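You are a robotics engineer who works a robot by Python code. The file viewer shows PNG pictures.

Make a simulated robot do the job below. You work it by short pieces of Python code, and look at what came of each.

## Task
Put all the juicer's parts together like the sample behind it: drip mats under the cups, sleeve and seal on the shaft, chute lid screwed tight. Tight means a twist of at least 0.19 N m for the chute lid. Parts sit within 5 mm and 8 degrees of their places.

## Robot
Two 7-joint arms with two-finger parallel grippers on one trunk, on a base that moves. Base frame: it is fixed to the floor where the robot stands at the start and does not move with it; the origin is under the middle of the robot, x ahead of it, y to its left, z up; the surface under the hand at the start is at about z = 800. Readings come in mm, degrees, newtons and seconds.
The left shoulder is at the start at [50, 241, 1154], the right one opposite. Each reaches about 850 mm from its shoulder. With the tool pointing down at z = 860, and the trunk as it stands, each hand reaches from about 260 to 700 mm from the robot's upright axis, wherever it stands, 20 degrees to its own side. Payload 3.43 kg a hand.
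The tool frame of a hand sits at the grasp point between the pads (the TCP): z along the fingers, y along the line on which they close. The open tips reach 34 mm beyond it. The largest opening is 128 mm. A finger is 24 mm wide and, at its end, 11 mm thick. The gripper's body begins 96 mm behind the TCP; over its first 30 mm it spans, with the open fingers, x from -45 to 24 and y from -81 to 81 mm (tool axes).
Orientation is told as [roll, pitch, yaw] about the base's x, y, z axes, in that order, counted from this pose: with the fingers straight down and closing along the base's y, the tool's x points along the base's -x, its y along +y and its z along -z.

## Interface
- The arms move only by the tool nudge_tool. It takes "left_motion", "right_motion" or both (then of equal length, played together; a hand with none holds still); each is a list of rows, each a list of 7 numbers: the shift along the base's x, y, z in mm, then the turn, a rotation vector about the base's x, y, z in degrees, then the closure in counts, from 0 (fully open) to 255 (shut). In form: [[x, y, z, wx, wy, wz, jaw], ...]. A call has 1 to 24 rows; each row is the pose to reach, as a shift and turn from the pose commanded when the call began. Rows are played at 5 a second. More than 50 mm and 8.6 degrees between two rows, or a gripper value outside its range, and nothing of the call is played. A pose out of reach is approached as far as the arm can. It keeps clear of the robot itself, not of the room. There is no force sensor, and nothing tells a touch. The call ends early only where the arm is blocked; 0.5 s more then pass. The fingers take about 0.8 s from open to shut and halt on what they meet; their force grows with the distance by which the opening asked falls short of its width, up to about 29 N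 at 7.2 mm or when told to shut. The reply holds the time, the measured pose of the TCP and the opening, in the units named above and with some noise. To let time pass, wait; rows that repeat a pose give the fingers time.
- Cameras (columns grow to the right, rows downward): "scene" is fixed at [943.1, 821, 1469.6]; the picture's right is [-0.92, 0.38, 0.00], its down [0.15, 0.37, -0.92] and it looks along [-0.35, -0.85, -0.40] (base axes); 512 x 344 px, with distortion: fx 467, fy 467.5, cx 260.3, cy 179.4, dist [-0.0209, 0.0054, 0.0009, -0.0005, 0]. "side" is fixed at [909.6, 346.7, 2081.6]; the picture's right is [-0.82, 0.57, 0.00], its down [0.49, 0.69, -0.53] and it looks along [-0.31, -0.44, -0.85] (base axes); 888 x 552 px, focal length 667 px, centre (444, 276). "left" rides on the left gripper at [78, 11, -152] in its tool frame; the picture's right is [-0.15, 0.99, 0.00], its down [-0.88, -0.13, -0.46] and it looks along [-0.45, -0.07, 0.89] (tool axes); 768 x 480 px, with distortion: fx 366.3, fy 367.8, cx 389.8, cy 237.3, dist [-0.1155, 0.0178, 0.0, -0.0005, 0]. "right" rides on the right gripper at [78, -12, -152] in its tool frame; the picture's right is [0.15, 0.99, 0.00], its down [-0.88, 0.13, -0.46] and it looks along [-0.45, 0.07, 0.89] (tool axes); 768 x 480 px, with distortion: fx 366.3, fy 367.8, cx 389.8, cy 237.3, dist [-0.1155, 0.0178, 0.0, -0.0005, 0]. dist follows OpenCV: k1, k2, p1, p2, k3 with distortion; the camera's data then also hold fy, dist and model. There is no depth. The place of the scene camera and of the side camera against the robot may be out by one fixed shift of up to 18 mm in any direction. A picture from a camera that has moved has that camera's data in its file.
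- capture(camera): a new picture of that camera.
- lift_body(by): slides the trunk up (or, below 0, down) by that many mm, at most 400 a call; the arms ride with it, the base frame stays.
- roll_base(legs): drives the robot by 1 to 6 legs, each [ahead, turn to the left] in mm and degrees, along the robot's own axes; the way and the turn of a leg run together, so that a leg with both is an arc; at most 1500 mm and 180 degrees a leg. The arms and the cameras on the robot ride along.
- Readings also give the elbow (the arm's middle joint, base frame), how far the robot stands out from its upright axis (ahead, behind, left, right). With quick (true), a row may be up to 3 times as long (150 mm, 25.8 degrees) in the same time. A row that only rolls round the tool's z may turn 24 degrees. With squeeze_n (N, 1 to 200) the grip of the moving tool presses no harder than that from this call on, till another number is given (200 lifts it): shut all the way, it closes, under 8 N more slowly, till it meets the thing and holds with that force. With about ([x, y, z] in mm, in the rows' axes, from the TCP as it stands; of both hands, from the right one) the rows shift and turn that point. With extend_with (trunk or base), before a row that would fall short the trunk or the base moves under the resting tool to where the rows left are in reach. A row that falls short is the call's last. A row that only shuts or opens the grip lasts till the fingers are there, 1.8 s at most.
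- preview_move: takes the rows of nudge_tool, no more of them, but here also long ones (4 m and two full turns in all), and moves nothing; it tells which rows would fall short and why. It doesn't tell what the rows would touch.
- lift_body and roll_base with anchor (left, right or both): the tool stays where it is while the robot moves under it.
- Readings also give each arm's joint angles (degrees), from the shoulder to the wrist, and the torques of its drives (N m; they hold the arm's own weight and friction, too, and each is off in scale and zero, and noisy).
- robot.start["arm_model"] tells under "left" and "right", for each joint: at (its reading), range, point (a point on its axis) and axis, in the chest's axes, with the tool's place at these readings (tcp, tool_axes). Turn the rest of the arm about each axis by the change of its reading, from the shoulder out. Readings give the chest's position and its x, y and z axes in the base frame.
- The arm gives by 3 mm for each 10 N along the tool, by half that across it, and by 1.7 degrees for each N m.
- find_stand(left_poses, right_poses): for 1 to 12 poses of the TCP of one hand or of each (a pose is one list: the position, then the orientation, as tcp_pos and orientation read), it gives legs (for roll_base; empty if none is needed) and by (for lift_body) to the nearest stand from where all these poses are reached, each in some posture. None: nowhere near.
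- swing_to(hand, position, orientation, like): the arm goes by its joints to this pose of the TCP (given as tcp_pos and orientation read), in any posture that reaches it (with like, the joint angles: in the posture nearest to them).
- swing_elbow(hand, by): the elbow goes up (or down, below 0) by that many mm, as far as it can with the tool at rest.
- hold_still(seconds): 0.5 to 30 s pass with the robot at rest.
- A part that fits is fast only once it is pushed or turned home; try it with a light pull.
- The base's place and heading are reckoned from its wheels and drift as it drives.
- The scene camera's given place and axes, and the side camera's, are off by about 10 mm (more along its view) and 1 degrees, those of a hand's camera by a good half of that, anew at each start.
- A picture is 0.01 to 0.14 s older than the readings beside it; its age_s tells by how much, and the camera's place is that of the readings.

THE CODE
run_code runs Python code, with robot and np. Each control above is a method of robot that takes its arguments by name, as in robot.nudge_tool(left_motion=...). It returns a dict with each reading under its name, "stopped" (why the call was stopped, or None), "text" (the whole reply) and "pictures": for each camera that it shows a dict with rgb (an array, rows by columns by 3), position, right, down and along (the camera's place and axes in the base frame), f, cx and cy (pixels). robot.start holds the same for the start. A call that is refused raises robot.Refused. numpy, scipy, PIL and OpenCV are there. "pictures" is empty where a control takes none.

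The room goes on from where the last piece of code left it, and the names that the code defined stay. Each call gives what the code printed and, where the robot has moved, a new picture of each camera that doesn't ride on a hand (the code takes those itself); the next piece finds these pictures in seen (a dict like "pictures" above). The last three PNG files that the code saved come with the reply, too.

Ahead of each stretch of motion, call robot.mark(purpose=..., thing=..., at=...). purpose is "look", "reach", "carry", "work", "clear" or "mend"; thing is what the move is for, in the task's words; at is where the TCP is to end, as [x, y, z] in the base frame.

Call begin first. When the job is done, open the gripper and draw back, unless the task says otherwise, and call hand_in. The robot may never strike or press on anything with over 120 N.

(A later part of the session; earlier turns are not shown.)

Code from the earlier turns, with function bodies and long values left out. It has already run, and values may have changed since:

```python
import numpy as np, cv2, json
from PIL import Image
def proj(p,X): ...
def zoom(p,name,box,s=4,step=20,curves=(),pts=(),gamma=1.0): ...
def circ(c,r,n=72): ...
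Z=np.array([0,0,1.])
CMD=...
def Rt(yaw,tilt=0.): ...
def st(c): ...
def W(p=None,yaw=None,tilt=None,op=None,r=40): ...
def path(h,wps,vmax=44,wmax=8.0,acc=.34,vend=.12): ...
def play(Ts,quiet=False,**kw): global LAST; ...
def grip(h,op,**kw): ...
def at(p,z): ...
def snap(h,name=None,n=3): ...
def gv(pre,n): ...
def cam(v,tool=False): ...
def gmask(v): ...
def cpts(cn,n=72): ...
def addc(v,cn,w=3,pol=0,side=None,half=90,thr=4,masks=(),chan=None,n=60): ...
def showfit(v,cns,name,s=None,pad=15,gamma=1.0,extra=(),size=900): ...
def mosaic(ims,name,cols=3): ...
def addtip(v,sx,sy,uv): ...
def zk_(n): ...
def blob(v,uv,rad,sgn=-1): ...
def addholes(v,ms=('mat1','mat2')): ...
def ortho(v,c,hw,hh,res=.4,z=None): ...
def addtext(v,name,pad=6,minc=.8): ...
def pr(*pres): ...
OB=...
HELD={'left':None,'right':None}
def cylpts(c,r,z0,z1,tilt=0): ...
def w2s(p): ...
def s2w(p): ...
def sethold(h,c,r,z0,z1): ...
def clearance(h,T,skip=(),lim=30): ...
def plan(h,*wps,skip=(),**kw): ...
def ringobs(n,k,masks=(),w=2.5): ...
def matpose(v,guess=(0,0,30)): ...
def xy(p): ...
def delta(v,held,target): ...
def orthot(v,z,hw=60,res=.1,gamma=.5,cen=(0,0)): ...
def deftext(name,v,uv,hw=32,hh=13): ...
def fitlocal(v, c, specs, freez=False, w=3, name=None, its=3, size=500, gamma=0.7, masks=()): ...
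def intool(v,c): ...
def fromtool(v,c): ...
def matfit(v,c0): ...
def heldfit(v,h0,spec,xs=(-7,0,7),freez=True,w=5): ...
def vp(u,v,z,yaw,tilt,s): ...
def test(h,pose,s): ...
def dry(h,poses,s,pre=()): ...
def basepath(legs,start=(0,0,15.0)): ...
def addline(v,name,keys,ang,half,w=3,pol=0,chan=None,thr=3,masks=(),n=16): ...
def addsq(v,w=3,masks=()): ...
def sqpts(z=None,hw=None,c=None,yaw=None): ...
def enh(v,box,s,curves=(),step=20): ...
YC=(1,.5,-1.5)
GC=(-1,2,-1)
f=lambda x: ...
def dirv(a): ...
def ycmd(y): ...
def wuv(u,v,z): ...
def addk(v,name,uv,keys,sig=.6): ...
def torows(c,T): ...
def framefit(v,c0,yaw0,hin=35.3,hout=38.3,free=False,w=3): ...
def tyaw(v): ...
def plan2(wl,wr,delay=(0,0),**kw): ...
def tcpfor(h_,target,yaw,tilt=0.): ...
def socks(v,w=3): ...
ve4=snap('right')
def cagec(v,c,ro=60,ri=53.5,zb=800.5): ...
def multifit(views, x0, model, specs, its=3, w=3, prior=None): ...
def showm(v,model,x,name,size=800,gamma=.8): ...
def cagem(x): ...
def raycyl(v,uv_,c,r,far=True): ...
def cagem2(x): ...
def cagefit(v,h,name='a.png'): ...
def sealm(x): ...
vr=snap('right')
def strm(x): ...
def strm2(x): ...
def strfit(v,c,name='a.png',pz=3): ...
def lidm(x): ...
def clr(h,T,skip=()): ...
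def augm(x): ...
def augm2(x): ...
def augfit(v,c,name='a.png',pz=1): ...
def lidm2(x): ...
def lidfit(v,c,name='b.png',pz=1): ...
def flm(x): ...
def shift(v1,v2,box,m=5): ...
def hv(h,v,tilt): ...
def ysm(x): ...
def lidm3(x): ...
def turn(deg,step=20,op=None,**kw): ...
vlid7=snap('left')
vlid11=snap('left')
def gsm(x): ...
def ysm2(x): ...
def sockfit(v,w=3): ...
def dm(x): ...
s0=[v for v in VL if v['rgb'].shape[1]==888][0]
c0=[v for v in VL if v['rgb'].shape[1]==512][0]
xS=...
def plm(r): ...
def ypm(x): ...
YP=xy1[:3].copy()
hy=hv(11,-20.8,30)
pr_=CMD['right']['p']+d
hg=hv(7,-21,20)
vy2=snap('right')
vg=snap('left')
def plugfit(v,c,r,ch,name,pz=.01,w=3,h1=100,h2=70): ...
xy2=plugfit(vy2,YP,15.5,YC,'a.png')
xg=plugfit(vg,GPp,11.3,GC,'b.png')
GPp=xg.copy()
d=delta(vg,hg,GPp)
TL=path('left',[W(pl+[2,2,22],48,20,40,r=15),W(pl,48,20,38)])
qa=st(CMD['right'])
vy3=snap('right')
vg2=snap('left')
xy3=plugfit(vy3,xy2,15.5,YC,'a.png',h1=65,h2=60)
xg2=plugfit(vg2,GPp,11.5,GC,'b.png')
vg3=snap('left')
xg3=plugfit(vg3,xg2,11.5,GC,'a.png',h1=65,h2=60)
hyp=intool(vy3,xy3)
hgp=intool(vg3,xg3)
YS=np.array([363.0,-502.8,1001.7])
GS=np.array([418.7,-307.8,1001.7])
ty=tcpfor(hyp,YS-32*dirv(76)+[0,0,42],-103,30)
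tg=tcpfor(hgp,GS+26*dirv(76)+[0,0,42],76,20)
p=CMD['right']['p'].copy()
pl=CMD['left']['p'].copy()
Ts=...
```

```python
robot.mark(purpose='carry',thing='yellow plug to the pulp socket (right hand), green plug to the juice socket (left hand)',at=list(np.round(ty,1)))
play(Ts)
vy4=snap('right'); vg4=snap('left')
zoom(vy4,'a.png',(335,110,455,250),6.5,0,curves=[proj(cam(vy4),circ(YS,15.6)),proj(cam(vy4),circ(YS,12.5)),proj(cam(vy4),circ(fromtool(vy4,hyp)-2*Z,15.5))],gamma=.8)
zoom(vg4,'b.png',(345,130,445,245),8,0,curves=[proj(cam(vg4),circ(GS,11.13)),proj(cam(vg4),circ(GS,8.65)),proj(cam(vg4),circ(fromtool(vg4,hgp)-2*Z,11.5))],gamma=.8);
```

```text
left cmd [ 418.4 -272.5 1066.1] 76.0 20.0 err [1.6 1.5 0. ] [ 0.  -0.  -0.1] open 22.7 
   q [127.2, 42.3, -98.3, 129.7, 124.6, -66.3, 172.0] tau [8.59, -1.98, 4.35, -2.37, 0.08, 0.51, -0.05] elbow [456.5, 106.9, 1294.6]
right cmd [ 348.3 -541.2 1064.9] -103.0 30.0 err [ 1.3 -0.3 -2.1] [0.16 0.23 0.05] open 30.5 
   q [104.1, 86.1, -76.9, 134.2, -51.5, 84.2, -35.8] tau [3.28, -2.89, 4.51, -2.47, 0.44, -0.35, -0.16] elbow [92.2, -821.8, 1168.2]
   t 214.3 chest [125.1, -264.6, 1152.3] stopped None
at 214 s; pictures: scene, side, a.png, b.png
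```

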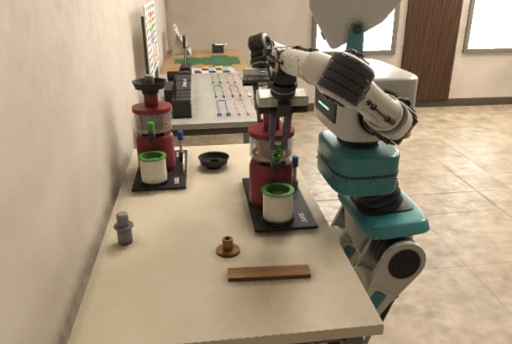

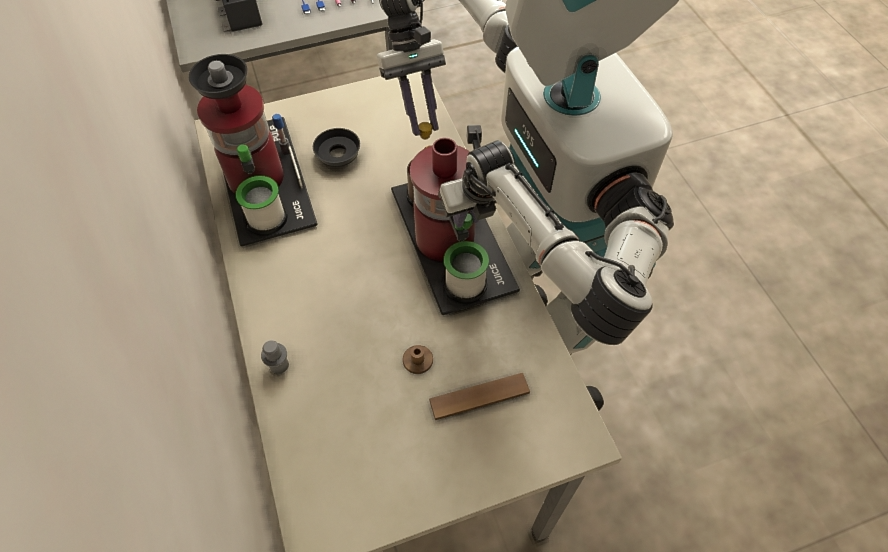

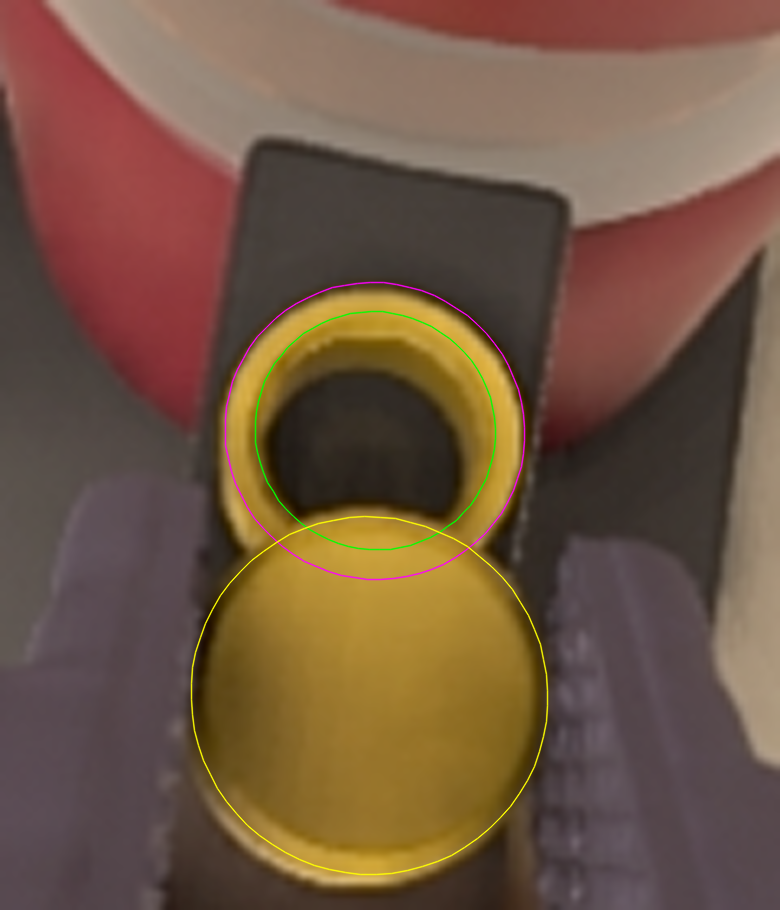

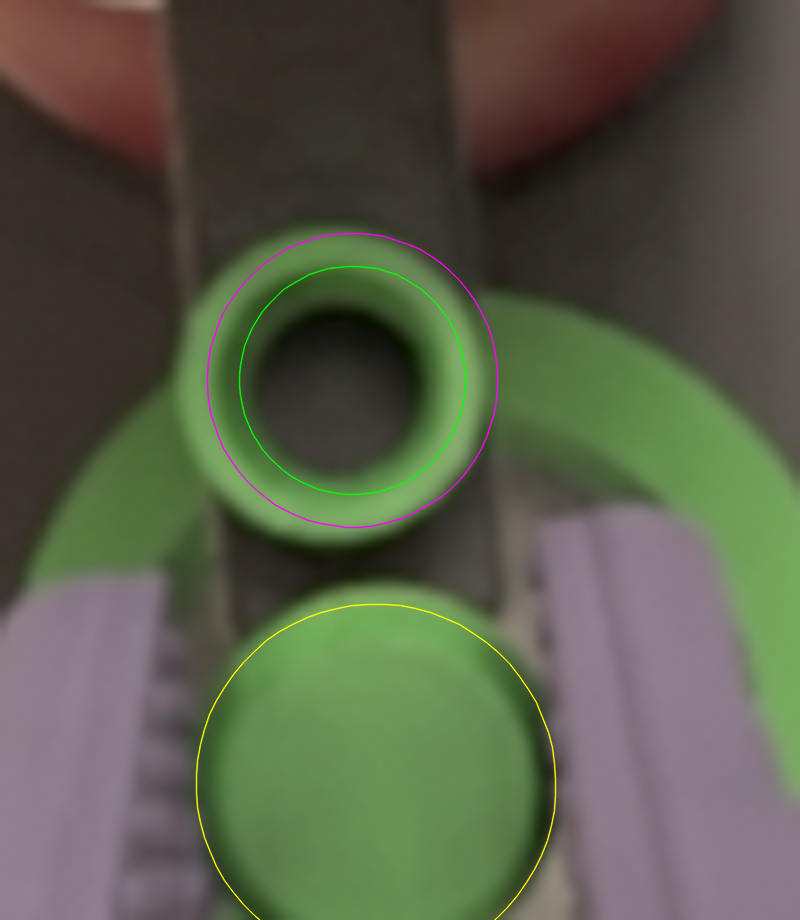

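```python
def som(x):
    c=np.array(x[:3]); return dict(o=(c,x[3]))
xys=multifit(None,[*YS,15.6],som,[(vy4,'o',-1,'far',125,YC)],prior=[10,10,.01,1]); A_=showm(vy4,som,xys,None,size=420)
xy4=plugfit(vy4,fromtool(vy4,hyp),15.5,YC,None,h1=1,h2=70) if False else None
print('yellow shift',shift(vy3,vy4,(372,232,410,250)),shift(vy3,vy4,(362,222,385,245)))
xgs=multifit(None,[GS[0]+1.4,GS[1]-.3,GS[2],11.6],som,[(vg4,'o',-1,None,125,GC)],prior=[10,10,.01,1]); B_=showm(vg4,som,xgs,None,size=420)
print('green shift',shift(vg3,vg4,(378,198,406,215)),shift(vg3,vg4,(376,238,406,256)))
mosaic([A_,B_,zoom(vy3,None,(350,175,430,255),5.2,10),zoom(vy4,None,(350,175,430,255),5.2,10),zoom(vg3,None,(355,190,430,265),5.6,10),zoom(vg4,None,(355,190,430,265),5.6,10)],'a.png',2)
```

```text
51 0.07 [ 362.8 -503.7 1001.7   16.4]
yellow shift (array([0.   , 0.375]), 0.43) (array([-0.125,  0.   ]), 0.53)
61 0.2 [ 420.6 -307.9 1001.7   12.4]
green shift (array([5., 5.]), 0.04) (array([0.375, 1.   ]), 0.6)
at 214 s; pictures: a.png
```

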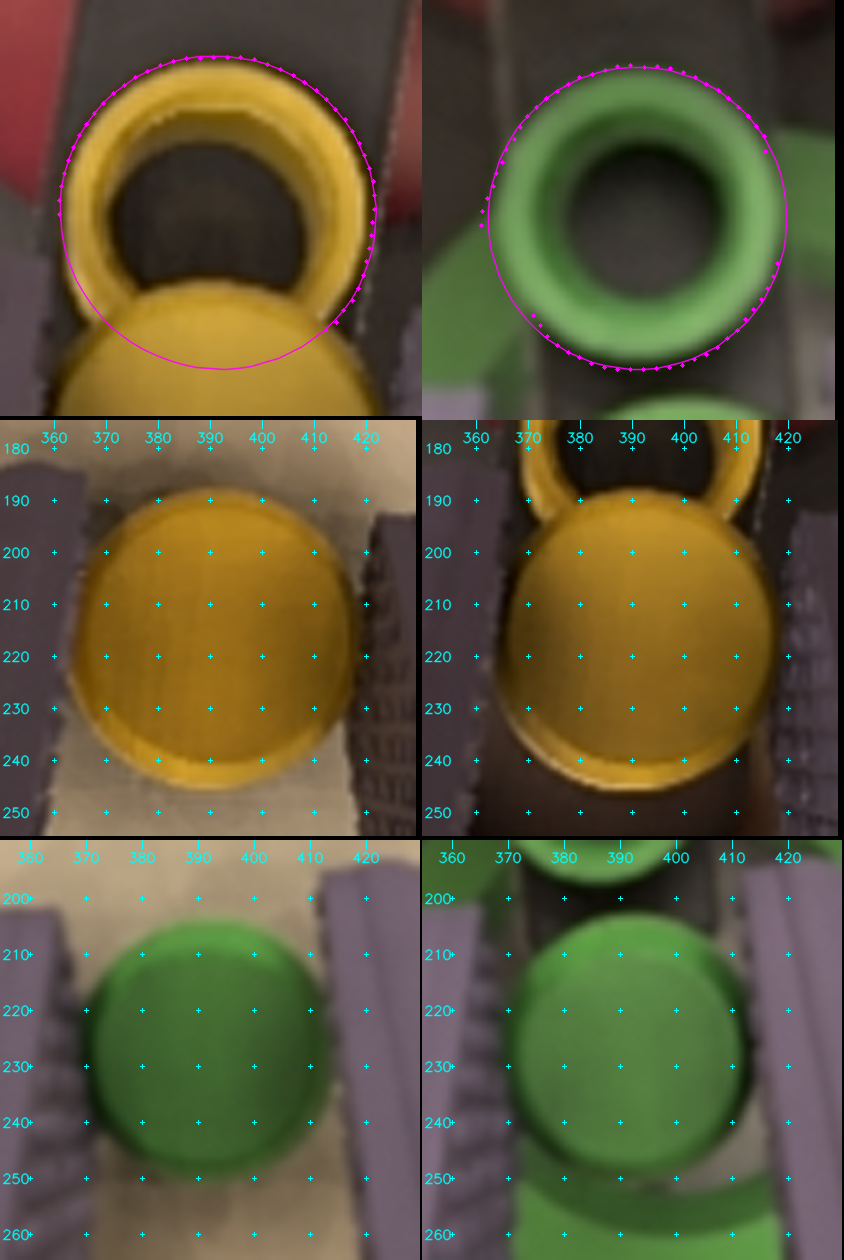

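```python
YS=xys[:3].copy(); GS=xgs[:3].copy()
def cmdfor(v,h,held,target,yaw,tilt):
    # command that puts the held point on the target, allowing for the present tracking error
    c=CMD[h]; d=delta(v,held,target); return c['p']+d+(Rt(c['yaw'],c['tilt'])-Rt(yaw,tilt))@np.array(held)
py=cmdfor(vy4,'right',hyp,YS+[0,0,31],-103,30); pg=cmdfor(vg4,'left',hgp,GS+[0,0,31.2],70,20); print(py,pg)
Ts=plan2([W(pg+[0,0,9],70,20,r=8),W(pg,70,20)],[W(py+[0,0,9],-103,30,r=8),W(py,-103,30)],vmax=20)
play(Ts)
vy5=snap('right'); vg5=snap('left')
print(fromtool(vy5,hyp)-YS, fromtool(vg5,hgp)-GS)
mosaic([zoom(vy5,None,(335,130,455,260),4,0,curves=[proj(cam(vy5),circ(YS,16.2))]),zoom(vg5,None,(335,140,455,270),4,0,curves=[proj(cam(vg5),circ(GS,12))])],'a.png',2)
```

```text
[ 354.78210198 -510.95334878 1055.74310228] [ 414.34878955 -299.10025857 1055.35927322]
5 rows: every row is in reach | near: {'left': {'gsock': (4, 5.0), 'bowl': (14, 5.0)}, 'right': {'ysock': (5, 5.0), 'bowl': (14, 4.0)}}
left cmd [ 414.3 -299.1 1055.4] 70.0 20.0 err [ 1.1 -0.7 -0.6] [0.03 0.09 0.17] open 22.7 
   q [124.9, 35.9, -99.2, 126.5, 123.9, -63.9, 167.9] tau [10.2, -1.31, 4.82, -2.08, 0.27, 0.38, -0.01] elbow [473.2, 76.6, 1302.9]
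right cmd [ 354.8 -511.  1055.7] -103.0 30.0 err [-0.4 -0.  -0.1] [0.25 0.21 0.05] open 30.5 
   q [105.1, 81.4, -79.9, 137.2, -54.3, 79.0, -30.2] tau [3.77, -3.03, 4.38, -1.68, 0.3, -0.54, -0.11] elbow [115.8, -820.6, 1173.4]
   t 215.7 chest [124.4, -265.4, 1153.3] stopped None
[-1.05163042  0.2745586  32.73735192] [-0.09229434 -1.20477681 31.18639334]
at 216 s; pictures: scene, side, a.png
```

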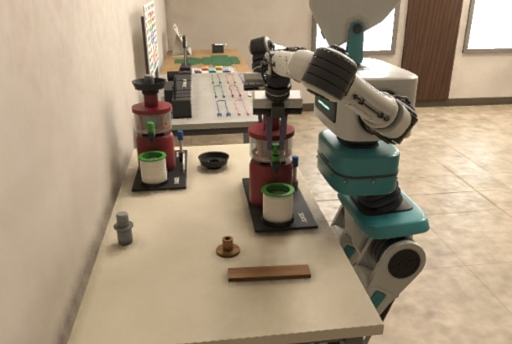

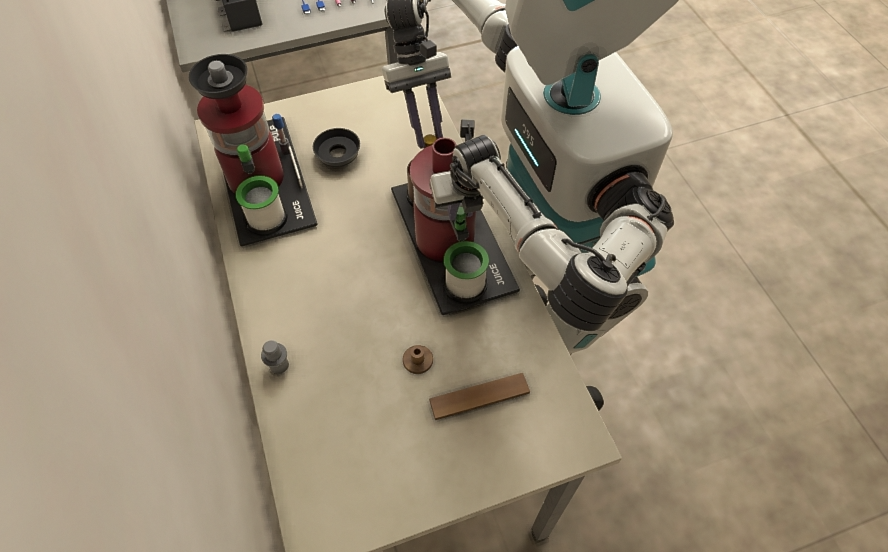

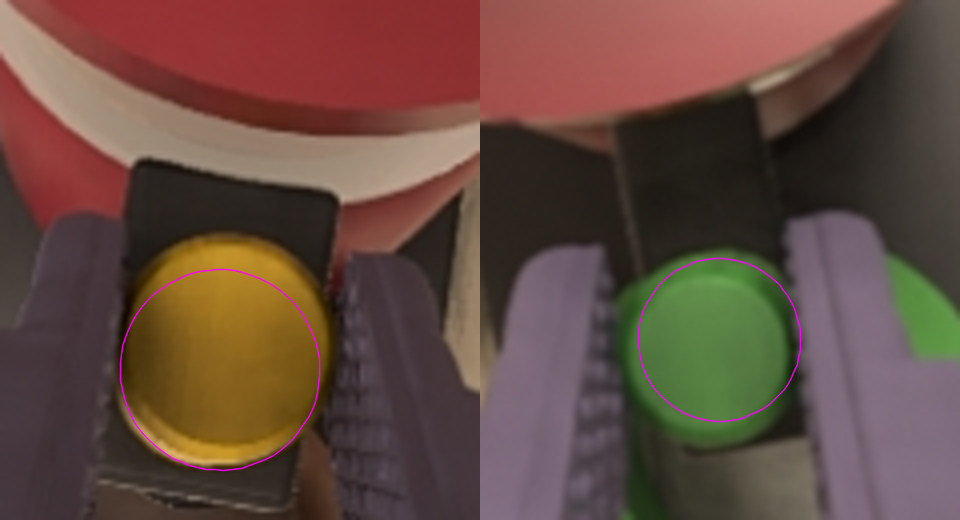

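```python
dy=delta(vy5,hyp,YS+[0,0,20]); dg=delta(vg5,hgp,GS+[0,0,20]); print(dy,dg)
py=CMD['right']['p'].copy(); pg=CMD['left']['p'].copy()
fz=(.12,.35,.6,.85,1)
TR=np.array([np.r_[py+dy*[.75,.75,f],-103,30,23] for f in fz]); TL=np.array([np.r_[pg+dg*[.75,.75,f],70,20,15] for f in fz])
play({'left':TL,'right':TR})
vy6=snap('right'); vg6=snap('left')
print(fromtool(vy6,hyp)-YS, fromtool(vg6,hgp)-GS)
mosaic([zoom(vy5,None,(335,150,455,260),4,10),zoom(vy6,None,(335,150,455,260),4,10),zoom(vg5,None,(335,160,455,270),4,10),zoom(vg6,None,(335,160,455,270),4,10)],'a.png',2)
```

```text
[  1.05553781  -0.25913108 -12.73735192] [  0.07464397   1.20599904 -11.18639334]
left cmd [ 414.4 -298.2 1044.2] 70.0 20.0 err [ 0.4  0.9 -0.7] [0.22 0.02 0.07] open 22.7 
   q [123.9, 36.0, -100.3, 127.7, 121.9, -62.5, 168.5] tau [9.55, -1.34, 4.52, -2.02, 0.14, 0.44, -0.03] elbow [477.1, 74.4, 1294.6]
right cmd [ 355.6 -511.1 1043. ] -103.0 30.0 err [ 1.3  0.6 -1.2] [0.14 0.15 0.1 ] open 30.5 
   q [103.2, 82.1, -80.9, 138.1, -56.3, 77.4, -31.1] tau [3.95, -1.87, 4.42, -1.87, 0.36, -0.49, -0.18] elbow [113.5, -818.7, 1172.0]
   t 217.0 chest [124.4, -265.4, 1153.3] stopped None
[ 0.41037182 -0.08210752 19.2366124 ] [-0.41714855  0.50957929 19.71110213]
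at 217 s; pictures: scene, side, a.png
```

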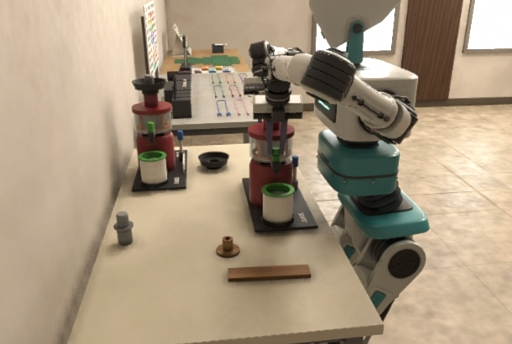

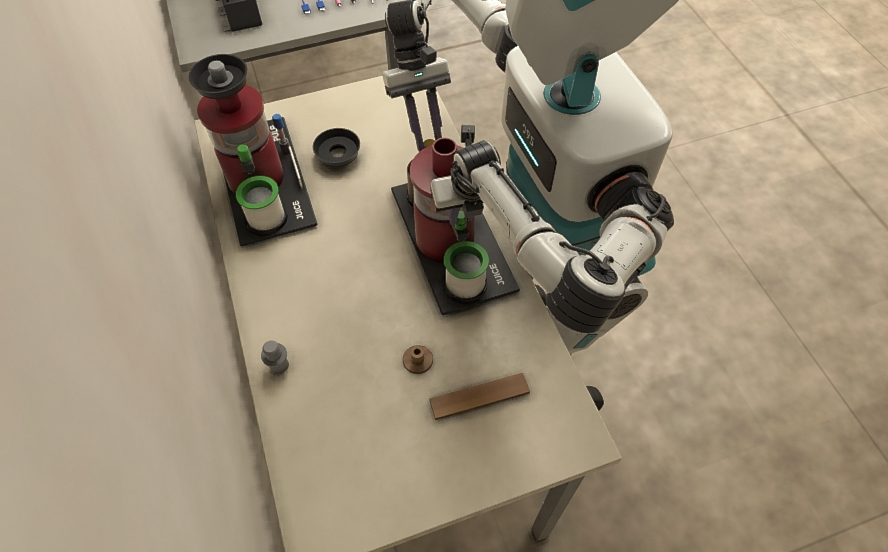

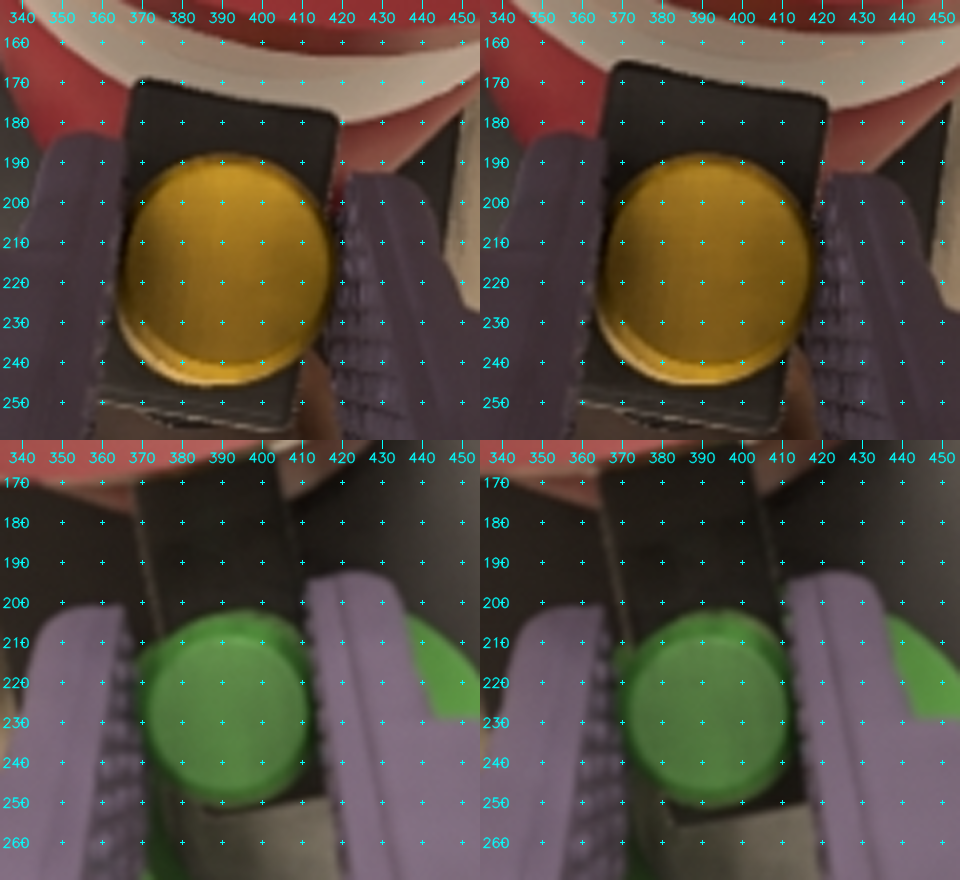

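```python
py=CMD['right']['p'].copy(); pg=CMD['left']['p'].copy()
robot.mark(purpose='work',thing='press both plugs home in their sockets',at=list(np.round(py+[0,0,-7],1)))
TR=np.array([np.r_[py+[0,0,-z],-103,30,23] for z in (2.5,5,7)]); TL=np.array([np.r_[pg+[0,0,-z],70,20,15] for z in (2.5,5,7.5)])
play({'left':TL,'right':TR})
vy7=snap('right'); vg7=snap('left')
print(fromtool(vy7,hyp)-YS, fromtool(vg7,hgp)-GS)
mosaic([zoom(vy6,None,(335,150,455,260),4,10),zoom(vy7,None,(335,150,455,260),4,10),zoom(vg6,None,(335,160,455,270),4,10),zoom(vg7,None,(335,160,455,270),4,10)],'a.png',2)
```

```text
left cmd [ 414.4 -298.2 1036.7] 70.0 20.0 err [0.2 0.9 1.7] [-0.19  0.07  0.1 ] open 22.7 
   q [123.3, 36.0, -100.8, 128.1, 120.9, -61.8, 168.8] tau [9.41, -1.52, 3.55, -1.44, -0.03, 0.13, 0.01] elbow [479.4, 73.0, 1294.1]
right cmd [ 355.6 -511.1 1036. ] -103.0 30.0 err [ 1.7  1.2 -0.3] [0.12 0.06 0.05] open 30.5 
   q [102.4, 82.5, -81.4, 138.5, -57.3, 76.6, -31.5] tau [3.35, -2.18, 3.92, -1.51, 0.28, -0.2, -0.21] elbow [112.5, -819.4, 1167.4]
   t 217.9 chest [124.1, -265.2, 1153.5] stopped None
[ 1.05429362  0.55698982 13.23286793] [-0.50318296  0.35737193 13.52584926]
at 218 s; pictures: scene, side, a.png
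```

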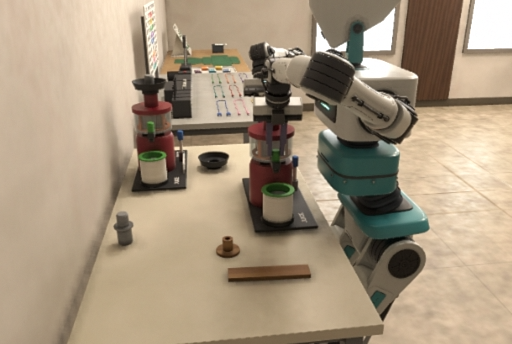

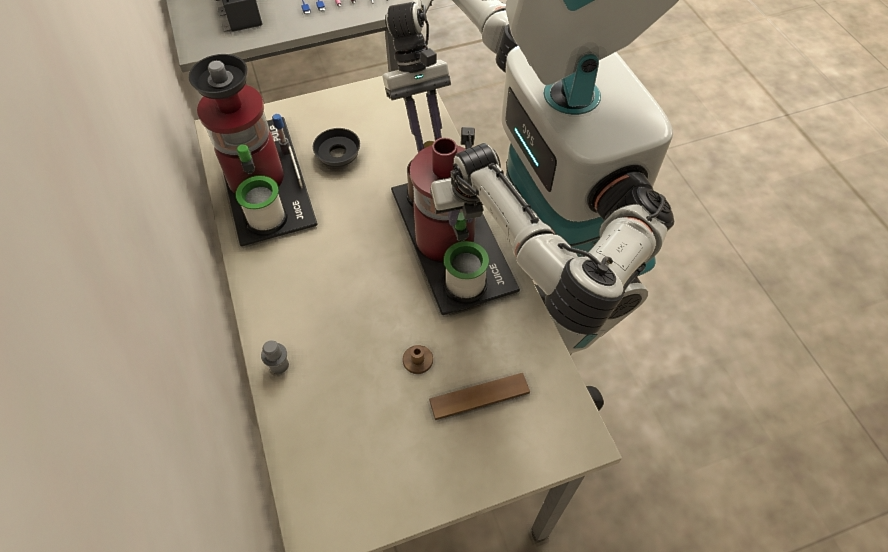

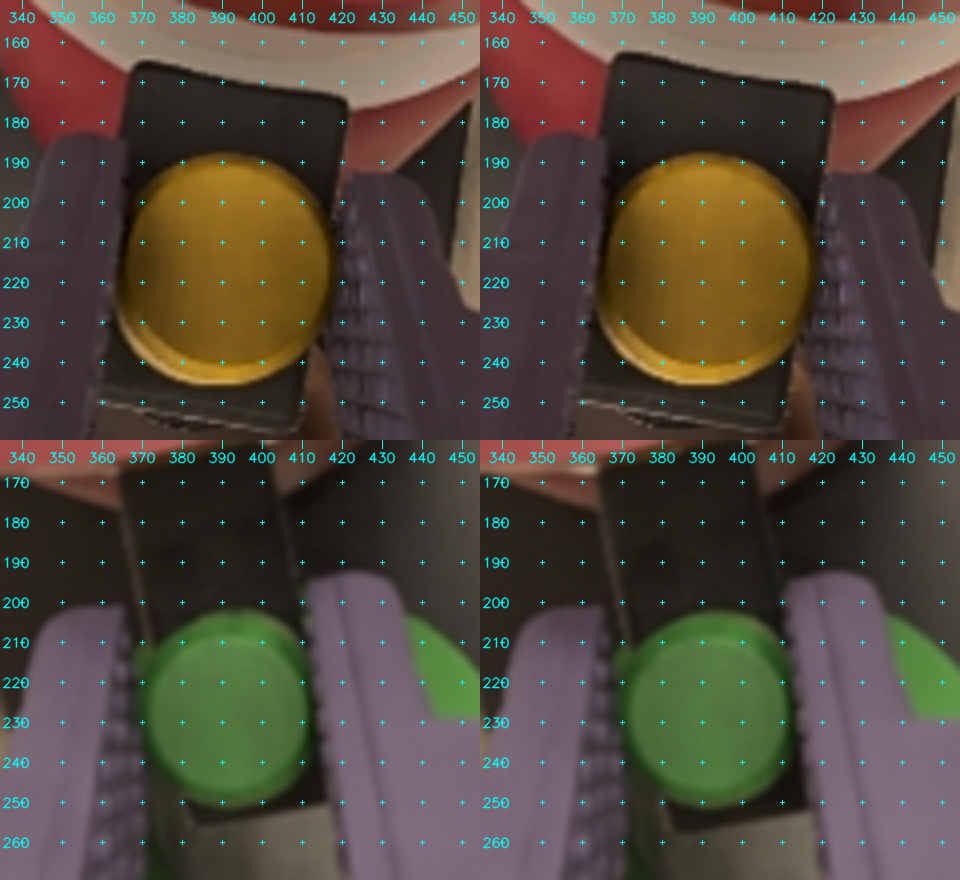

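```python
py=CMD['right']['p'].copy(); pg=CMD['left']['p'].copy()
TR=np.array([np.r_[py+[0,0,-z],-103,30,23] for z in (2,4)]); TL=np.array([np.r_[pg+[0,0,-z],70,20,15] for z in (1.5,2.5)])
play({'left':TL,'right':TR})
vy8=snap('right'); vg8=snap('left')
print(fromtool(vy8,hyp)-YS, fromtool(vg8,hgp)-GS)
vsc5=snap('scene')
mosaic([zoom(vy8,None,(335,150,455,260),4,10),zoom(vg8,None,(335,160,455,270),4,10),zoom(vsc5,None,(258,140,298,180),12,10,gamma=.7),zoom(vsc5,None,(132,110,172,150),12,10,gamma=.7)],'a.png',2)
```

```text
left cmd [ 414.4 -298.2 1034.2] 70.0 20.0 err [0.1 1.  4.2] [-0.19  0.07  0.1 ] open 22.7 
   q [123.2, 36.0, -100.9, 128.0, 120.7, -61.7, 168.8] tau [6.83, -1.97, 2.07, -0.73, -0.13, -0.08, -0.07] elbow [479.4, 73.0, 1294.1]
right cmd [ 355.6 -511.1 1032. ] -103.0 30.0 err [1.6 1.1 3.6] [ 0.31  0.02 -0.05] open 30.5 
   q [102.1, 82.6, -81.4, 138.4, -57.3, 76.5, -31.8] tau [0.68, -2.36, 1.61, -0.09, -0.71, 0.7, -0.2] elbow [110.5, -822.8, 1170.0]
   t 218.4 chest [123.8, -263.8, 1154.3] stopped None
[ 1.30159103  0.64278435 13.15017884] [-0.50341033  0.63031567 13.93926792]
at 218 s; pictures: scene, side, a.png
```

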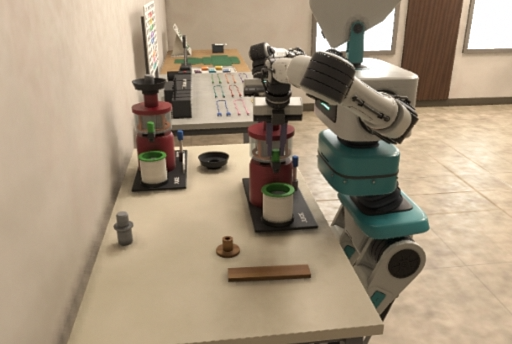

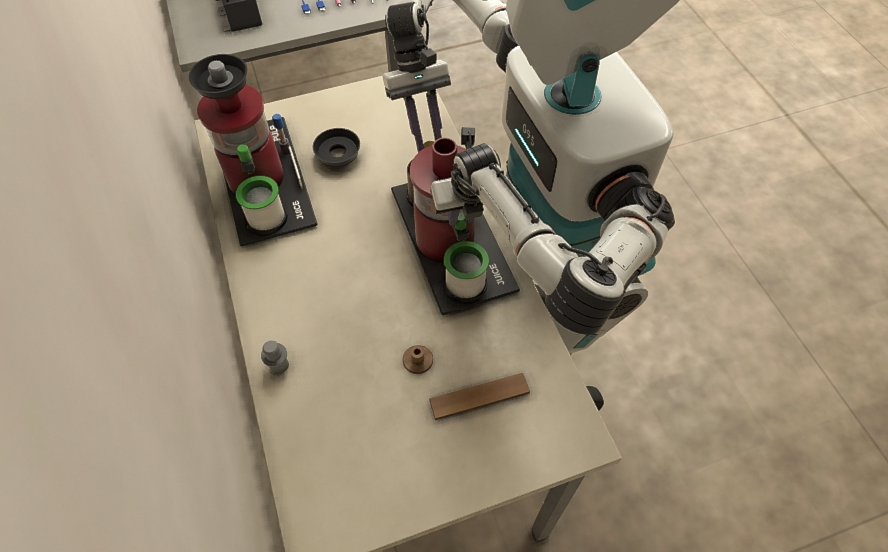

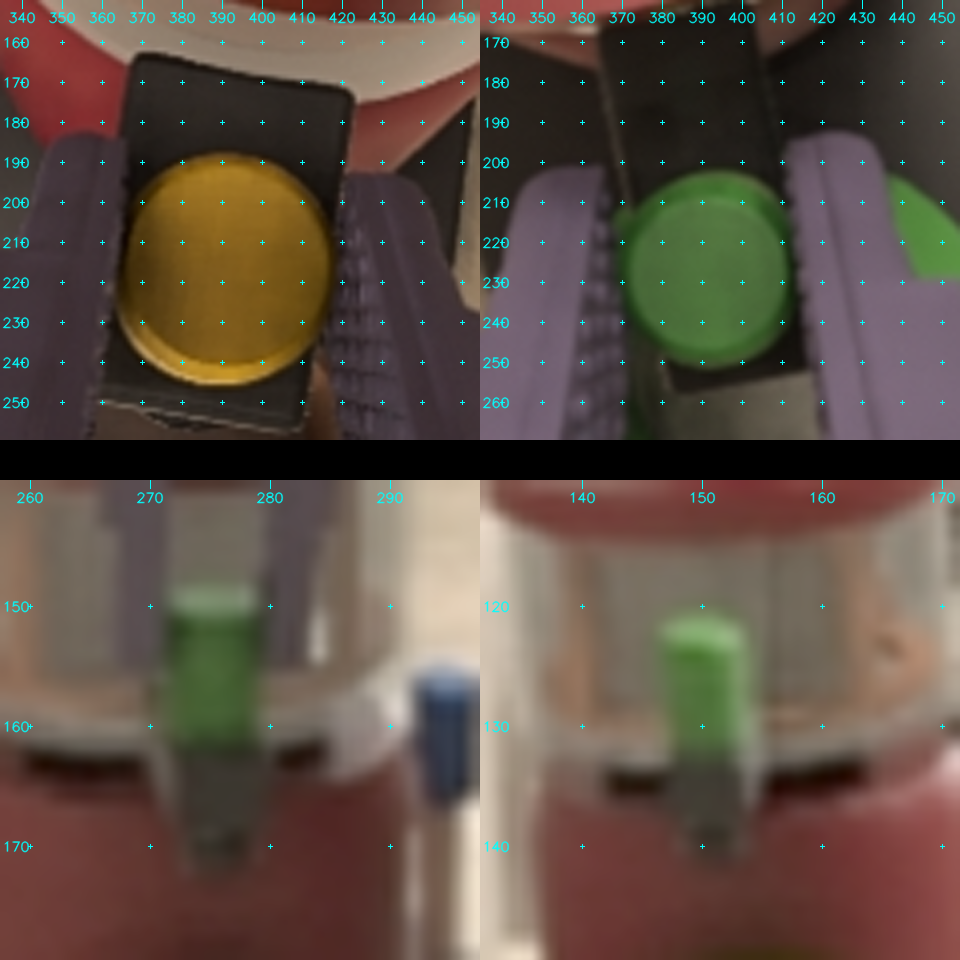

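```python
def colm(x):
    c=np.array(x[:3]); return dict(t=(c-1*Z,11.3),b=(at(c,x[3]),11.5))
vside5=snap('side')
xq=multifit(None,[699,-724,1016,982],colm,[(s0,'t',-1,'far',110,GC),(s0,'b',-1,'near',100,GC),(c0,'t',-1,'far',110,GC),(c0,'b',-1,'near',100,GC),(vside5,'t',-1,'far',110,GC),(vside5,'b',-1,'near',100,GC),(vsc5,'t',-1,'far',110,GC),(vsc5,'b',-1,'near',100,GC)],w=2.5,its=5)
print(np.hypot(*(xq[:2]-xS[:2])))
ims=[showm(vside5,colm,xq,None,size=400),showm(vsc5,colm,xq,None,size=400)]
xo=multifit(None,[*GS[:2],1015,982],colm,[(vsc5,'t',-1,'far',110,GC),(vsc5,'b',-1,'near',100,GC)],w=2.5,its=5,prior=[.3,.3,10,10])
ims+=[showm(vsc5,colm,xo,None,size=400)]
mosaic(ims,'a.png',3)
```

```text
320 0.28 [ 699.4 -722.3 1022.2  988.7]
103.84167396095431
59 0.17 [ 420.4 -307.8 1013.2  984.7]
at 218 s; pictures: a.png
```

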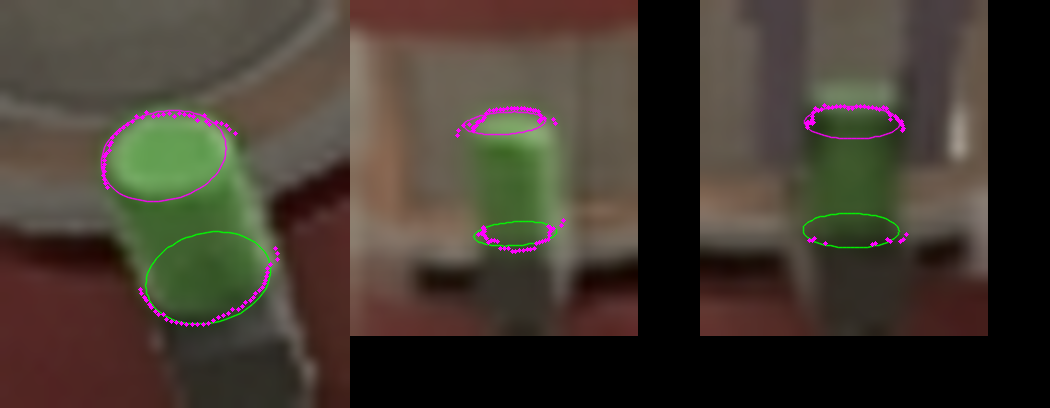

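```python
HP=gv('Phopper',3); PU=gv('Ppusher',3); print(HP,PU)
def hom(x):
    c=np.array(x[:3]); return dict(o=(c,x[3]),i=(c,x[3]-2.5),f=(c-x[4]*Z,x[5]),h=(c-x[4]*Z,x[6]))
xh=multifit(None,[*HP,59,22,49,21],hom,[(ve4,'o',1,'far',110,None),(vr,'o',1,'far',110,None),(vlid11,'o',1,'far',110,None),(vside5,'o',1,'far',110,None),(vsc5,'o',1,'far',90,None),(ve4,'h',-1,'near',70,None),(vr,'h',-1,'near',70,None)],prior=[10,10,5,2,5,.1,2],w=4)
mosaic([showm(v,hom,xh,None,size=480,gamma=.55) for v in (ve4,vr,vside5,vsc5)],'a.png',2)
multifit.E=[]
def pum(x):
    c=np.array(x[:3]); return dict(t=(c,15),f=(c-24*Z,26),b=(at(c,800.5),19))
mosaic([showm(v,pum,PU,None,size=480,gamma=.7) for v in (vside5,vsc5,vlid7)],'b.png',3)
zoom(vside5,'c.png',(183,45,255,110),11,0,gamma=.6);
```

```text
[ 460.96101271 -785.83419032  836.78816469] [ 856.27616218 -338.08443622  888.51803577]
229 0.21 [ 463.1 -783.1  838.8   59.7   22.1   49.    21.4]
at 218 s; pictures: a.png, b.png, c.png
```

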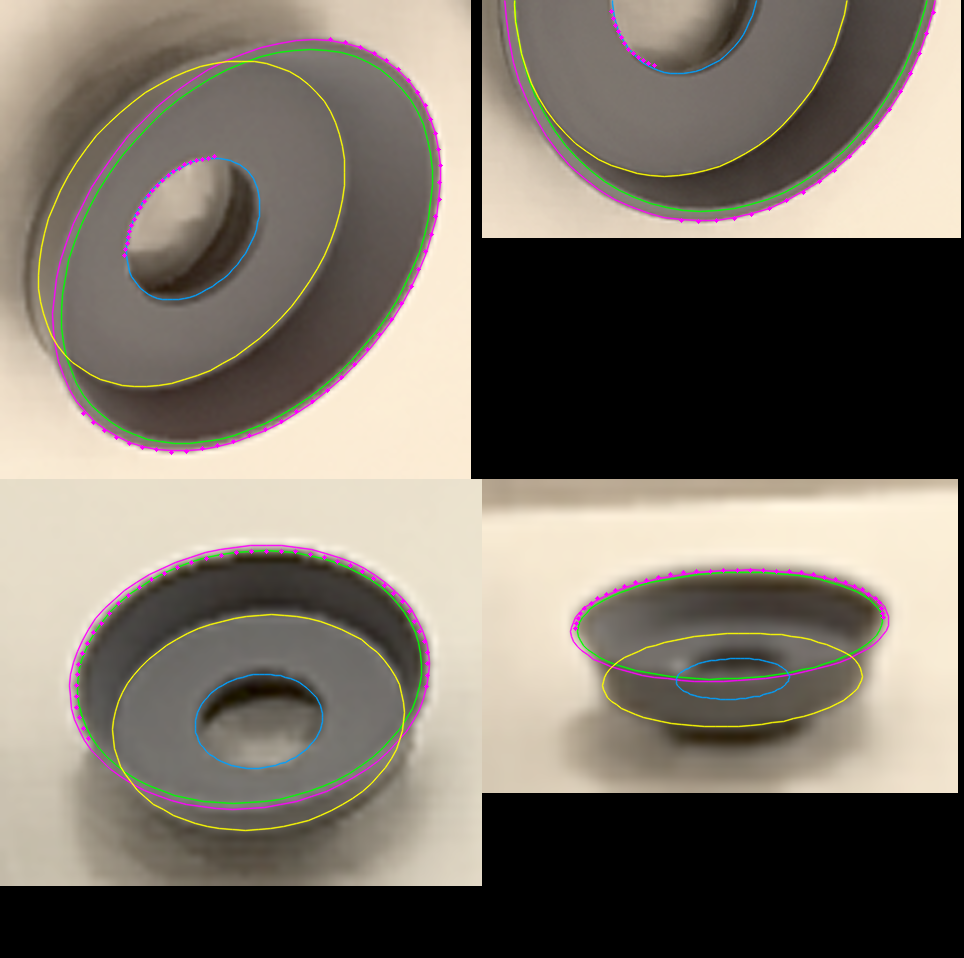

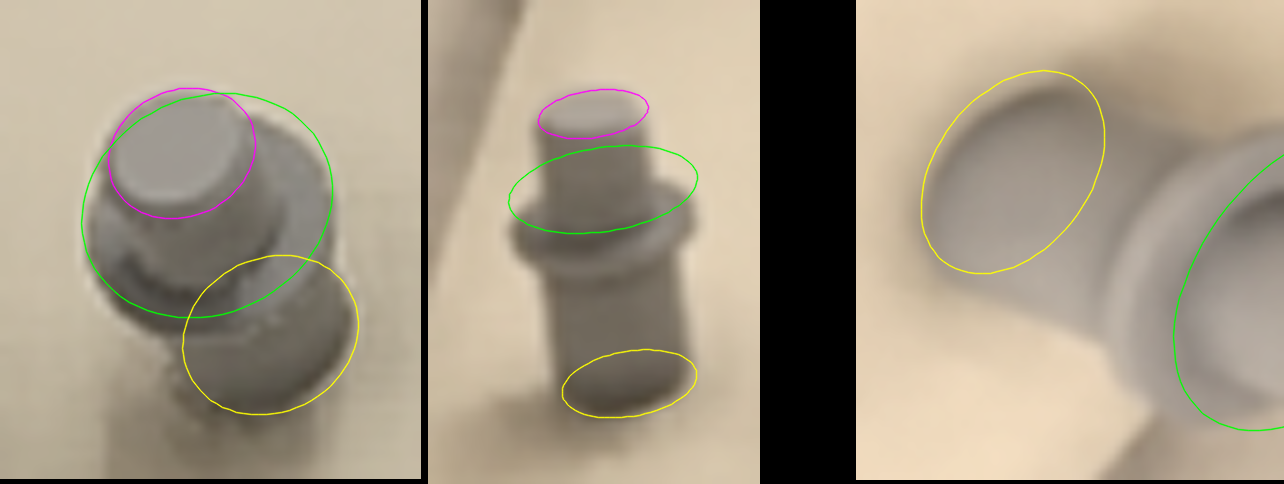

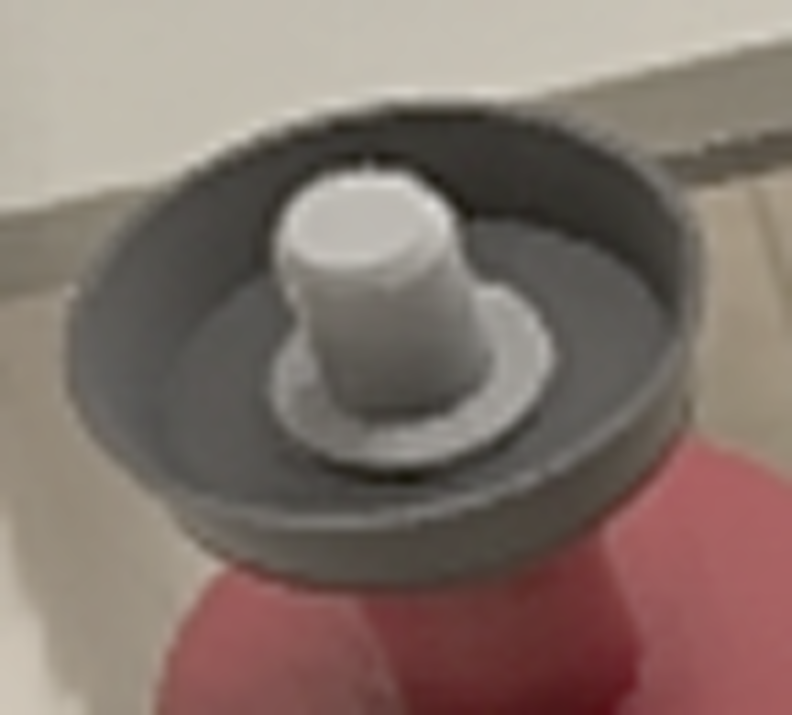

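```python
HP=xh[:3].copy(); OB['hopper']=(at(HP,0),59.7,839); OB['sample']=(at(xS,0),72,1160)
OB['ysock']=(at(YS,0),16,1016); OB['gsock']=(at(GS,0),12,1016)
sh=w2s(HP); sv=dict(HELD); HELD['right']=None; HELD['left']=None
for yw in (-120,-140,-160,-180,-195):
    sv_=CMD['right']; CMD['right']=dict(p=np.array([sh[0],sh[1],900.]),yaw=yw,tilt=0,op=128)
    print(yw,clearance('right',np.array([[sh[0],sh[1],861,yw,0,128]]),('hopper',),lim=70)); CMD['right']=sv_
HELD.update(sv)
```

```text
-120 {'sample': (56, 0.0), 'samplebrush': (35, 0.2), 'card': (11, 1.0)}
-140 {'sample': (67, 0.0), 'samplebrush': (37, 1.0), 'card': (33, 0.2)}
-160 {'sample': (66, 0.0), 'samplebrush': (51, 1.0), 'card': (57, 0.2)}
-180 {'sample': (48, 0.0)}
-195 {'sample': (46, 0.0), 'card': (68, 0.2)}
at 218 s; pictures: none, as the robot has not moved
```

```python
py=CMD['right']['p'].copy(); pg=CMD['left']['p'].copy()
robot.mark(purpose='clear',thing='yellow and green plugs',at=list(np.round(py+[0,0,3.5],1)))
play({'right':np.array([np.r_[py+[0,0,3.5],-103,30,48]]),'left':np.array([np.r_[pg+[0,0,4],70,20,40]])})
HELD['right']=None; HELD['left']=None
vy9=snap('right'); vg9=snap('left')
xy9=plugfit(vy9,YS+[0,0,13.5],15.5,YC,None); xg9=plugfit(vg9,GS+[0,0,13.5],11.5,GC,None)
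mosaic([zoom(vy9,None,(335,150,455,260),4,10),zoom(vg9,None,(335,160,455,270),4,10)],'a.png',2)
hp=hv(-9,-9,-25); tpu=tcpfor(hp,PU,-23,-25); print(hp,tpu)
py=CMD['right']['p'].copy(); pg=CMD['left']['p'].copy()
Ts=plan2([W(pg+[4,12,40],70,20,r=25),W([620,-250,1085],22,-3,50,r=120),W(tpu+[-22,9,58],-23,-25,56)],
         [W(py+[-4,-14,36],-103,30,r=25),W([420,-700,1050],-140,10,110,r=90),W([sh[0],sh[1],945],-160,0,128,r=30),W([sh[0],sh[1],900],-160,0,128)],vmax=44)
print(np.round(Ts['left']).tolist()); print(np.round(Ts['right']).tolist()); print(clr('left',Ts['left'][1:]),clr('right',Ts['right'][1:]))
```

```text
right cmd [ 355.6 -511.1 1035.5] -103.0 30.0 err [ 0.5  0.6 -1.1] [ 0.02  0.08 -0.15] open 48.6 
   q [102.2, 82.3, -81.3, 138.6, -57.6, 76.7, -31.2] tau [4.69, -2.4, 4.54, -1.93, 0.35, -0.36, -0.07] elbow [110.7, -822.7, 1169.1]
left cmd [ 414.4 -298.2 1038.2] 70.0 20.0 err [0.2 1.  0.3] [-0.22 -0.02  0.13] open 39.4 
   q [123.3, 36.1, -100.7, 128.2, 120.8, -61.8, 168.9] tau [10.15, -1.39, 4.52, -1.83, 0.13, 0.49, -0.01] elbow [477.1, 76.1, 1293.9]
   t 219.2 chest [124.1, -264.4, 1153.7] stopped None
71 0.18 [ 363.1 -503.4 1015.2]
in tool [-0.7  0.2 22.3]
55 0.27 [ 419.6 -307.  1015.2]
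in tool [-1.8  0.5 23.7]
[-4.35320573  0.         11.96033444] [ 840.69664042 -324.65379597  897.51803577]
17 rows: every row is in reach | near: {'left': {'bowl': (15, 0.0), 'gsock': (8, 0.0)}, 'right': {'bowl': (16, 0.0), 'ysock': (8, 0.0), 'hopper': (28, 17.0)}}
[[416.0, -294.0, 1052.0, 70.0, 20.0, 40.0], [426.0, -286.0, 1075.0, 68.0, 19.0, 40.0], [455.0, -280.0, 1079.0, 61.0, 16.0, 42.0], [484.0, -274.0, 1080.0, 54.0, 13.0, 43.0], [513.0, -269.0, 1081.0, 48.0, 9.0, 45.0], [541.0, -265.0, 1082.0, 41.0, 6.0, 46.0], [570.0, -262.0, 1079.0, 34.0, 3.0, 47.0], [599.0, -262.0, 1074.0, 27.0, -1.0, 49.0], [628.0, -263.0, 1065.0, 20.0, -4.0, 50.0], [658.0, -267.0, 1054.0, 14.0, -7.0, 51.0], [687.0, -273.0, 1039.0, 7.0, -10.0, 52.0], [717.0, -282.0, 1022.0, -0.0, -14.0, 53.0], [747.0, -292.0, 1002.0, -7.0, -17.0, 54.0], [777.0, -302.0, 982.0, -14.0, -20.0, 55.0], [801.0, -310.0, 967.0, -19.0, -23.0, 55.0], [815.0, -314.0, 958.0, -22.0, -25.0, 56.0], [819.0, -316.0, 956.0, -23.0, -25.0, 56.0]]
[[354.0, -516.0, 1049.0, -103.0, 30.0, 48.0], [356.0, -534.0, 1068.0, -105.0, 29.0, 52.0], [368.0, -567.0, 1066.0, -112.0, 25.0, 63.0], [380.0, -598.0, 1062.0, -119.0, 22.0, 74.0], [393.0, -630.0, 1058.0, -125.0, 18.0, 85.0], [405.0, -661.0, 1051.0, -132.0, 14.0, 96.0], [418.0, -691.0, 1038.0, -139.0, 11.0, 106.0], [432.0, -721.0, 1018.0, -145.0, 7.0, 114.0], [445.0, -746.0, 988.0, -152.0, 4.0, 121.0], [457.0, -770.0, 956.0, -158.0, 1.0, 126.0], [462.0, -779.0, 924.0, -160.0, 0.0, 128.0], [462.0, -779.0, 905.0, -160.0, 0.0, 128.0], [462.0, -779.0, 900.0, -160.0, 0.0, 128.0], [462.0, -779.0, 900.0, -160.0, 0.0, 128.0], [462.0, -779.0, 900.0, -160.0, 0.0, 128.0], [462.0, -779.0, 900.0, -160.0, 0.0, 128.0], [462.0, -779.0, 900.0, -160.0, 0.0, 128.0]]
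{'gsock': (27, 0.0)} {'ysock': (24, 1.0), 'hopper': (28, 16.0)}
at 219 s; pictures: scene, side, a.png
```

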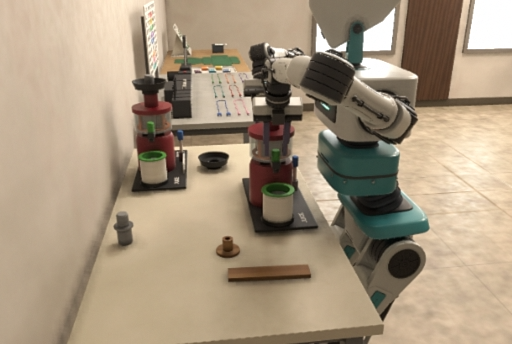

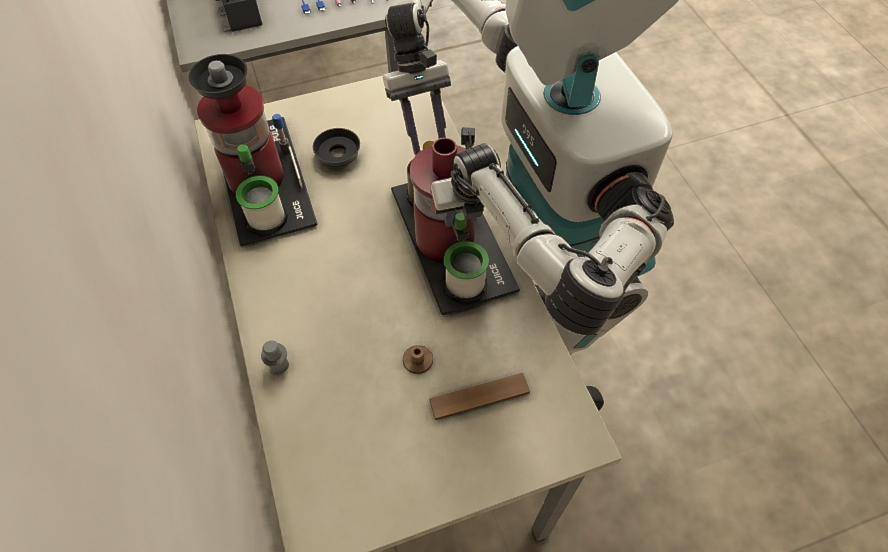

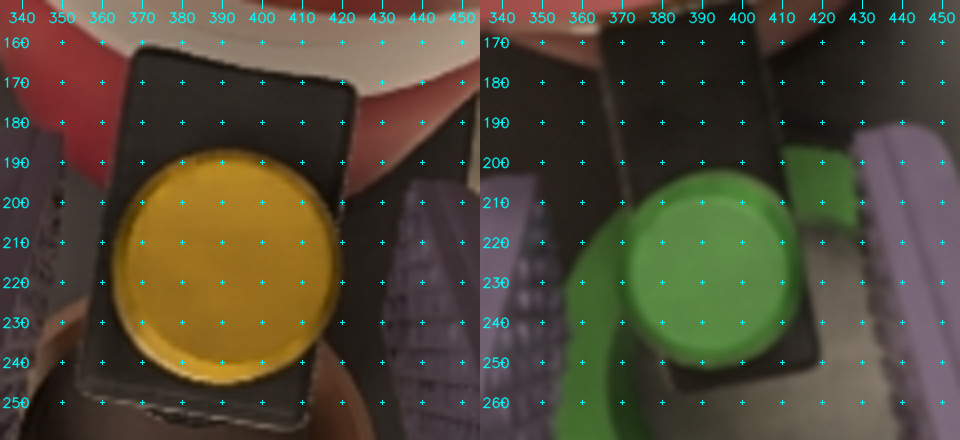

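```python
robot.mark(purpose='reach',thing='hopper (right hand) and pusher (left hand)',at=[round(sh[0],1),round(sh[1],1),861])
play(Ts)
vh=snap('right'); vp=snap('left')
xh2=multifit(None,xh,hom,[(vh,'o',1,None,110,None),(vh,'h',-1,'near',80,None),(ve4,'o',1,'far',110,None),(vr,'o',1,'far',110,None)],prior=[10,10,5,2,5,.1,2],w=4)
showm(vh,hom,xh2,'a.png',gamma=.5); print(intool(vh,xh2[:3]))
multifit.E=[]
def pum(x):
    c=np.array(x[:3]); return dict(t=(c,13.5),k=(c-1.5*Z,15),f=(c-31*Z,26),g=(c-37*Z,26),b=(at(c,800.5),19))
showm(vp,pum,PU,'b.png',gamma=.8); Image.fromarray(vp['rgb']).save('c.png')
```

```text
left cmd [ 818.7 -315.7  955.5] -23.0 -25.0 err [ 1.4  0.7 -0.6] [ 0.21  0.02 -0.22] open 56.3 
   q [98.0, 14.5, -103.4, 56.7, 89.0, -63.8, 33.8] tau [17.82, -0.53, 4.79, -1.07, -0.1, 0.39, -0.11] elbow [533.1, -48.4, 1191.3]
right cmd [ 462.4 -778.9  900. ] -160.0 0.0 err [ 1.5  0.6 -0.3] [0.09 0.03 0.2 ] open 126.2 
   q [93.4, 72.9, -97.4, 96.7, -89.3, 85.6, -9.0] tau [8.52, -1.57, 6.6, 0.09, 0.05, 0.05, -0.15] elbow [162.6, -819.8, 1157.4]
   t 223.5 chest [124.1, -264.4, 1153.6] stopped None
133 0.17 [ 463.2 -783.4  838.3   59.8   14.6   49.    24.1]
[-0.7401902   0.21348658 61.34045305]
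at 224 s; pictures: scene, side, a.png, b.png, c.png
```

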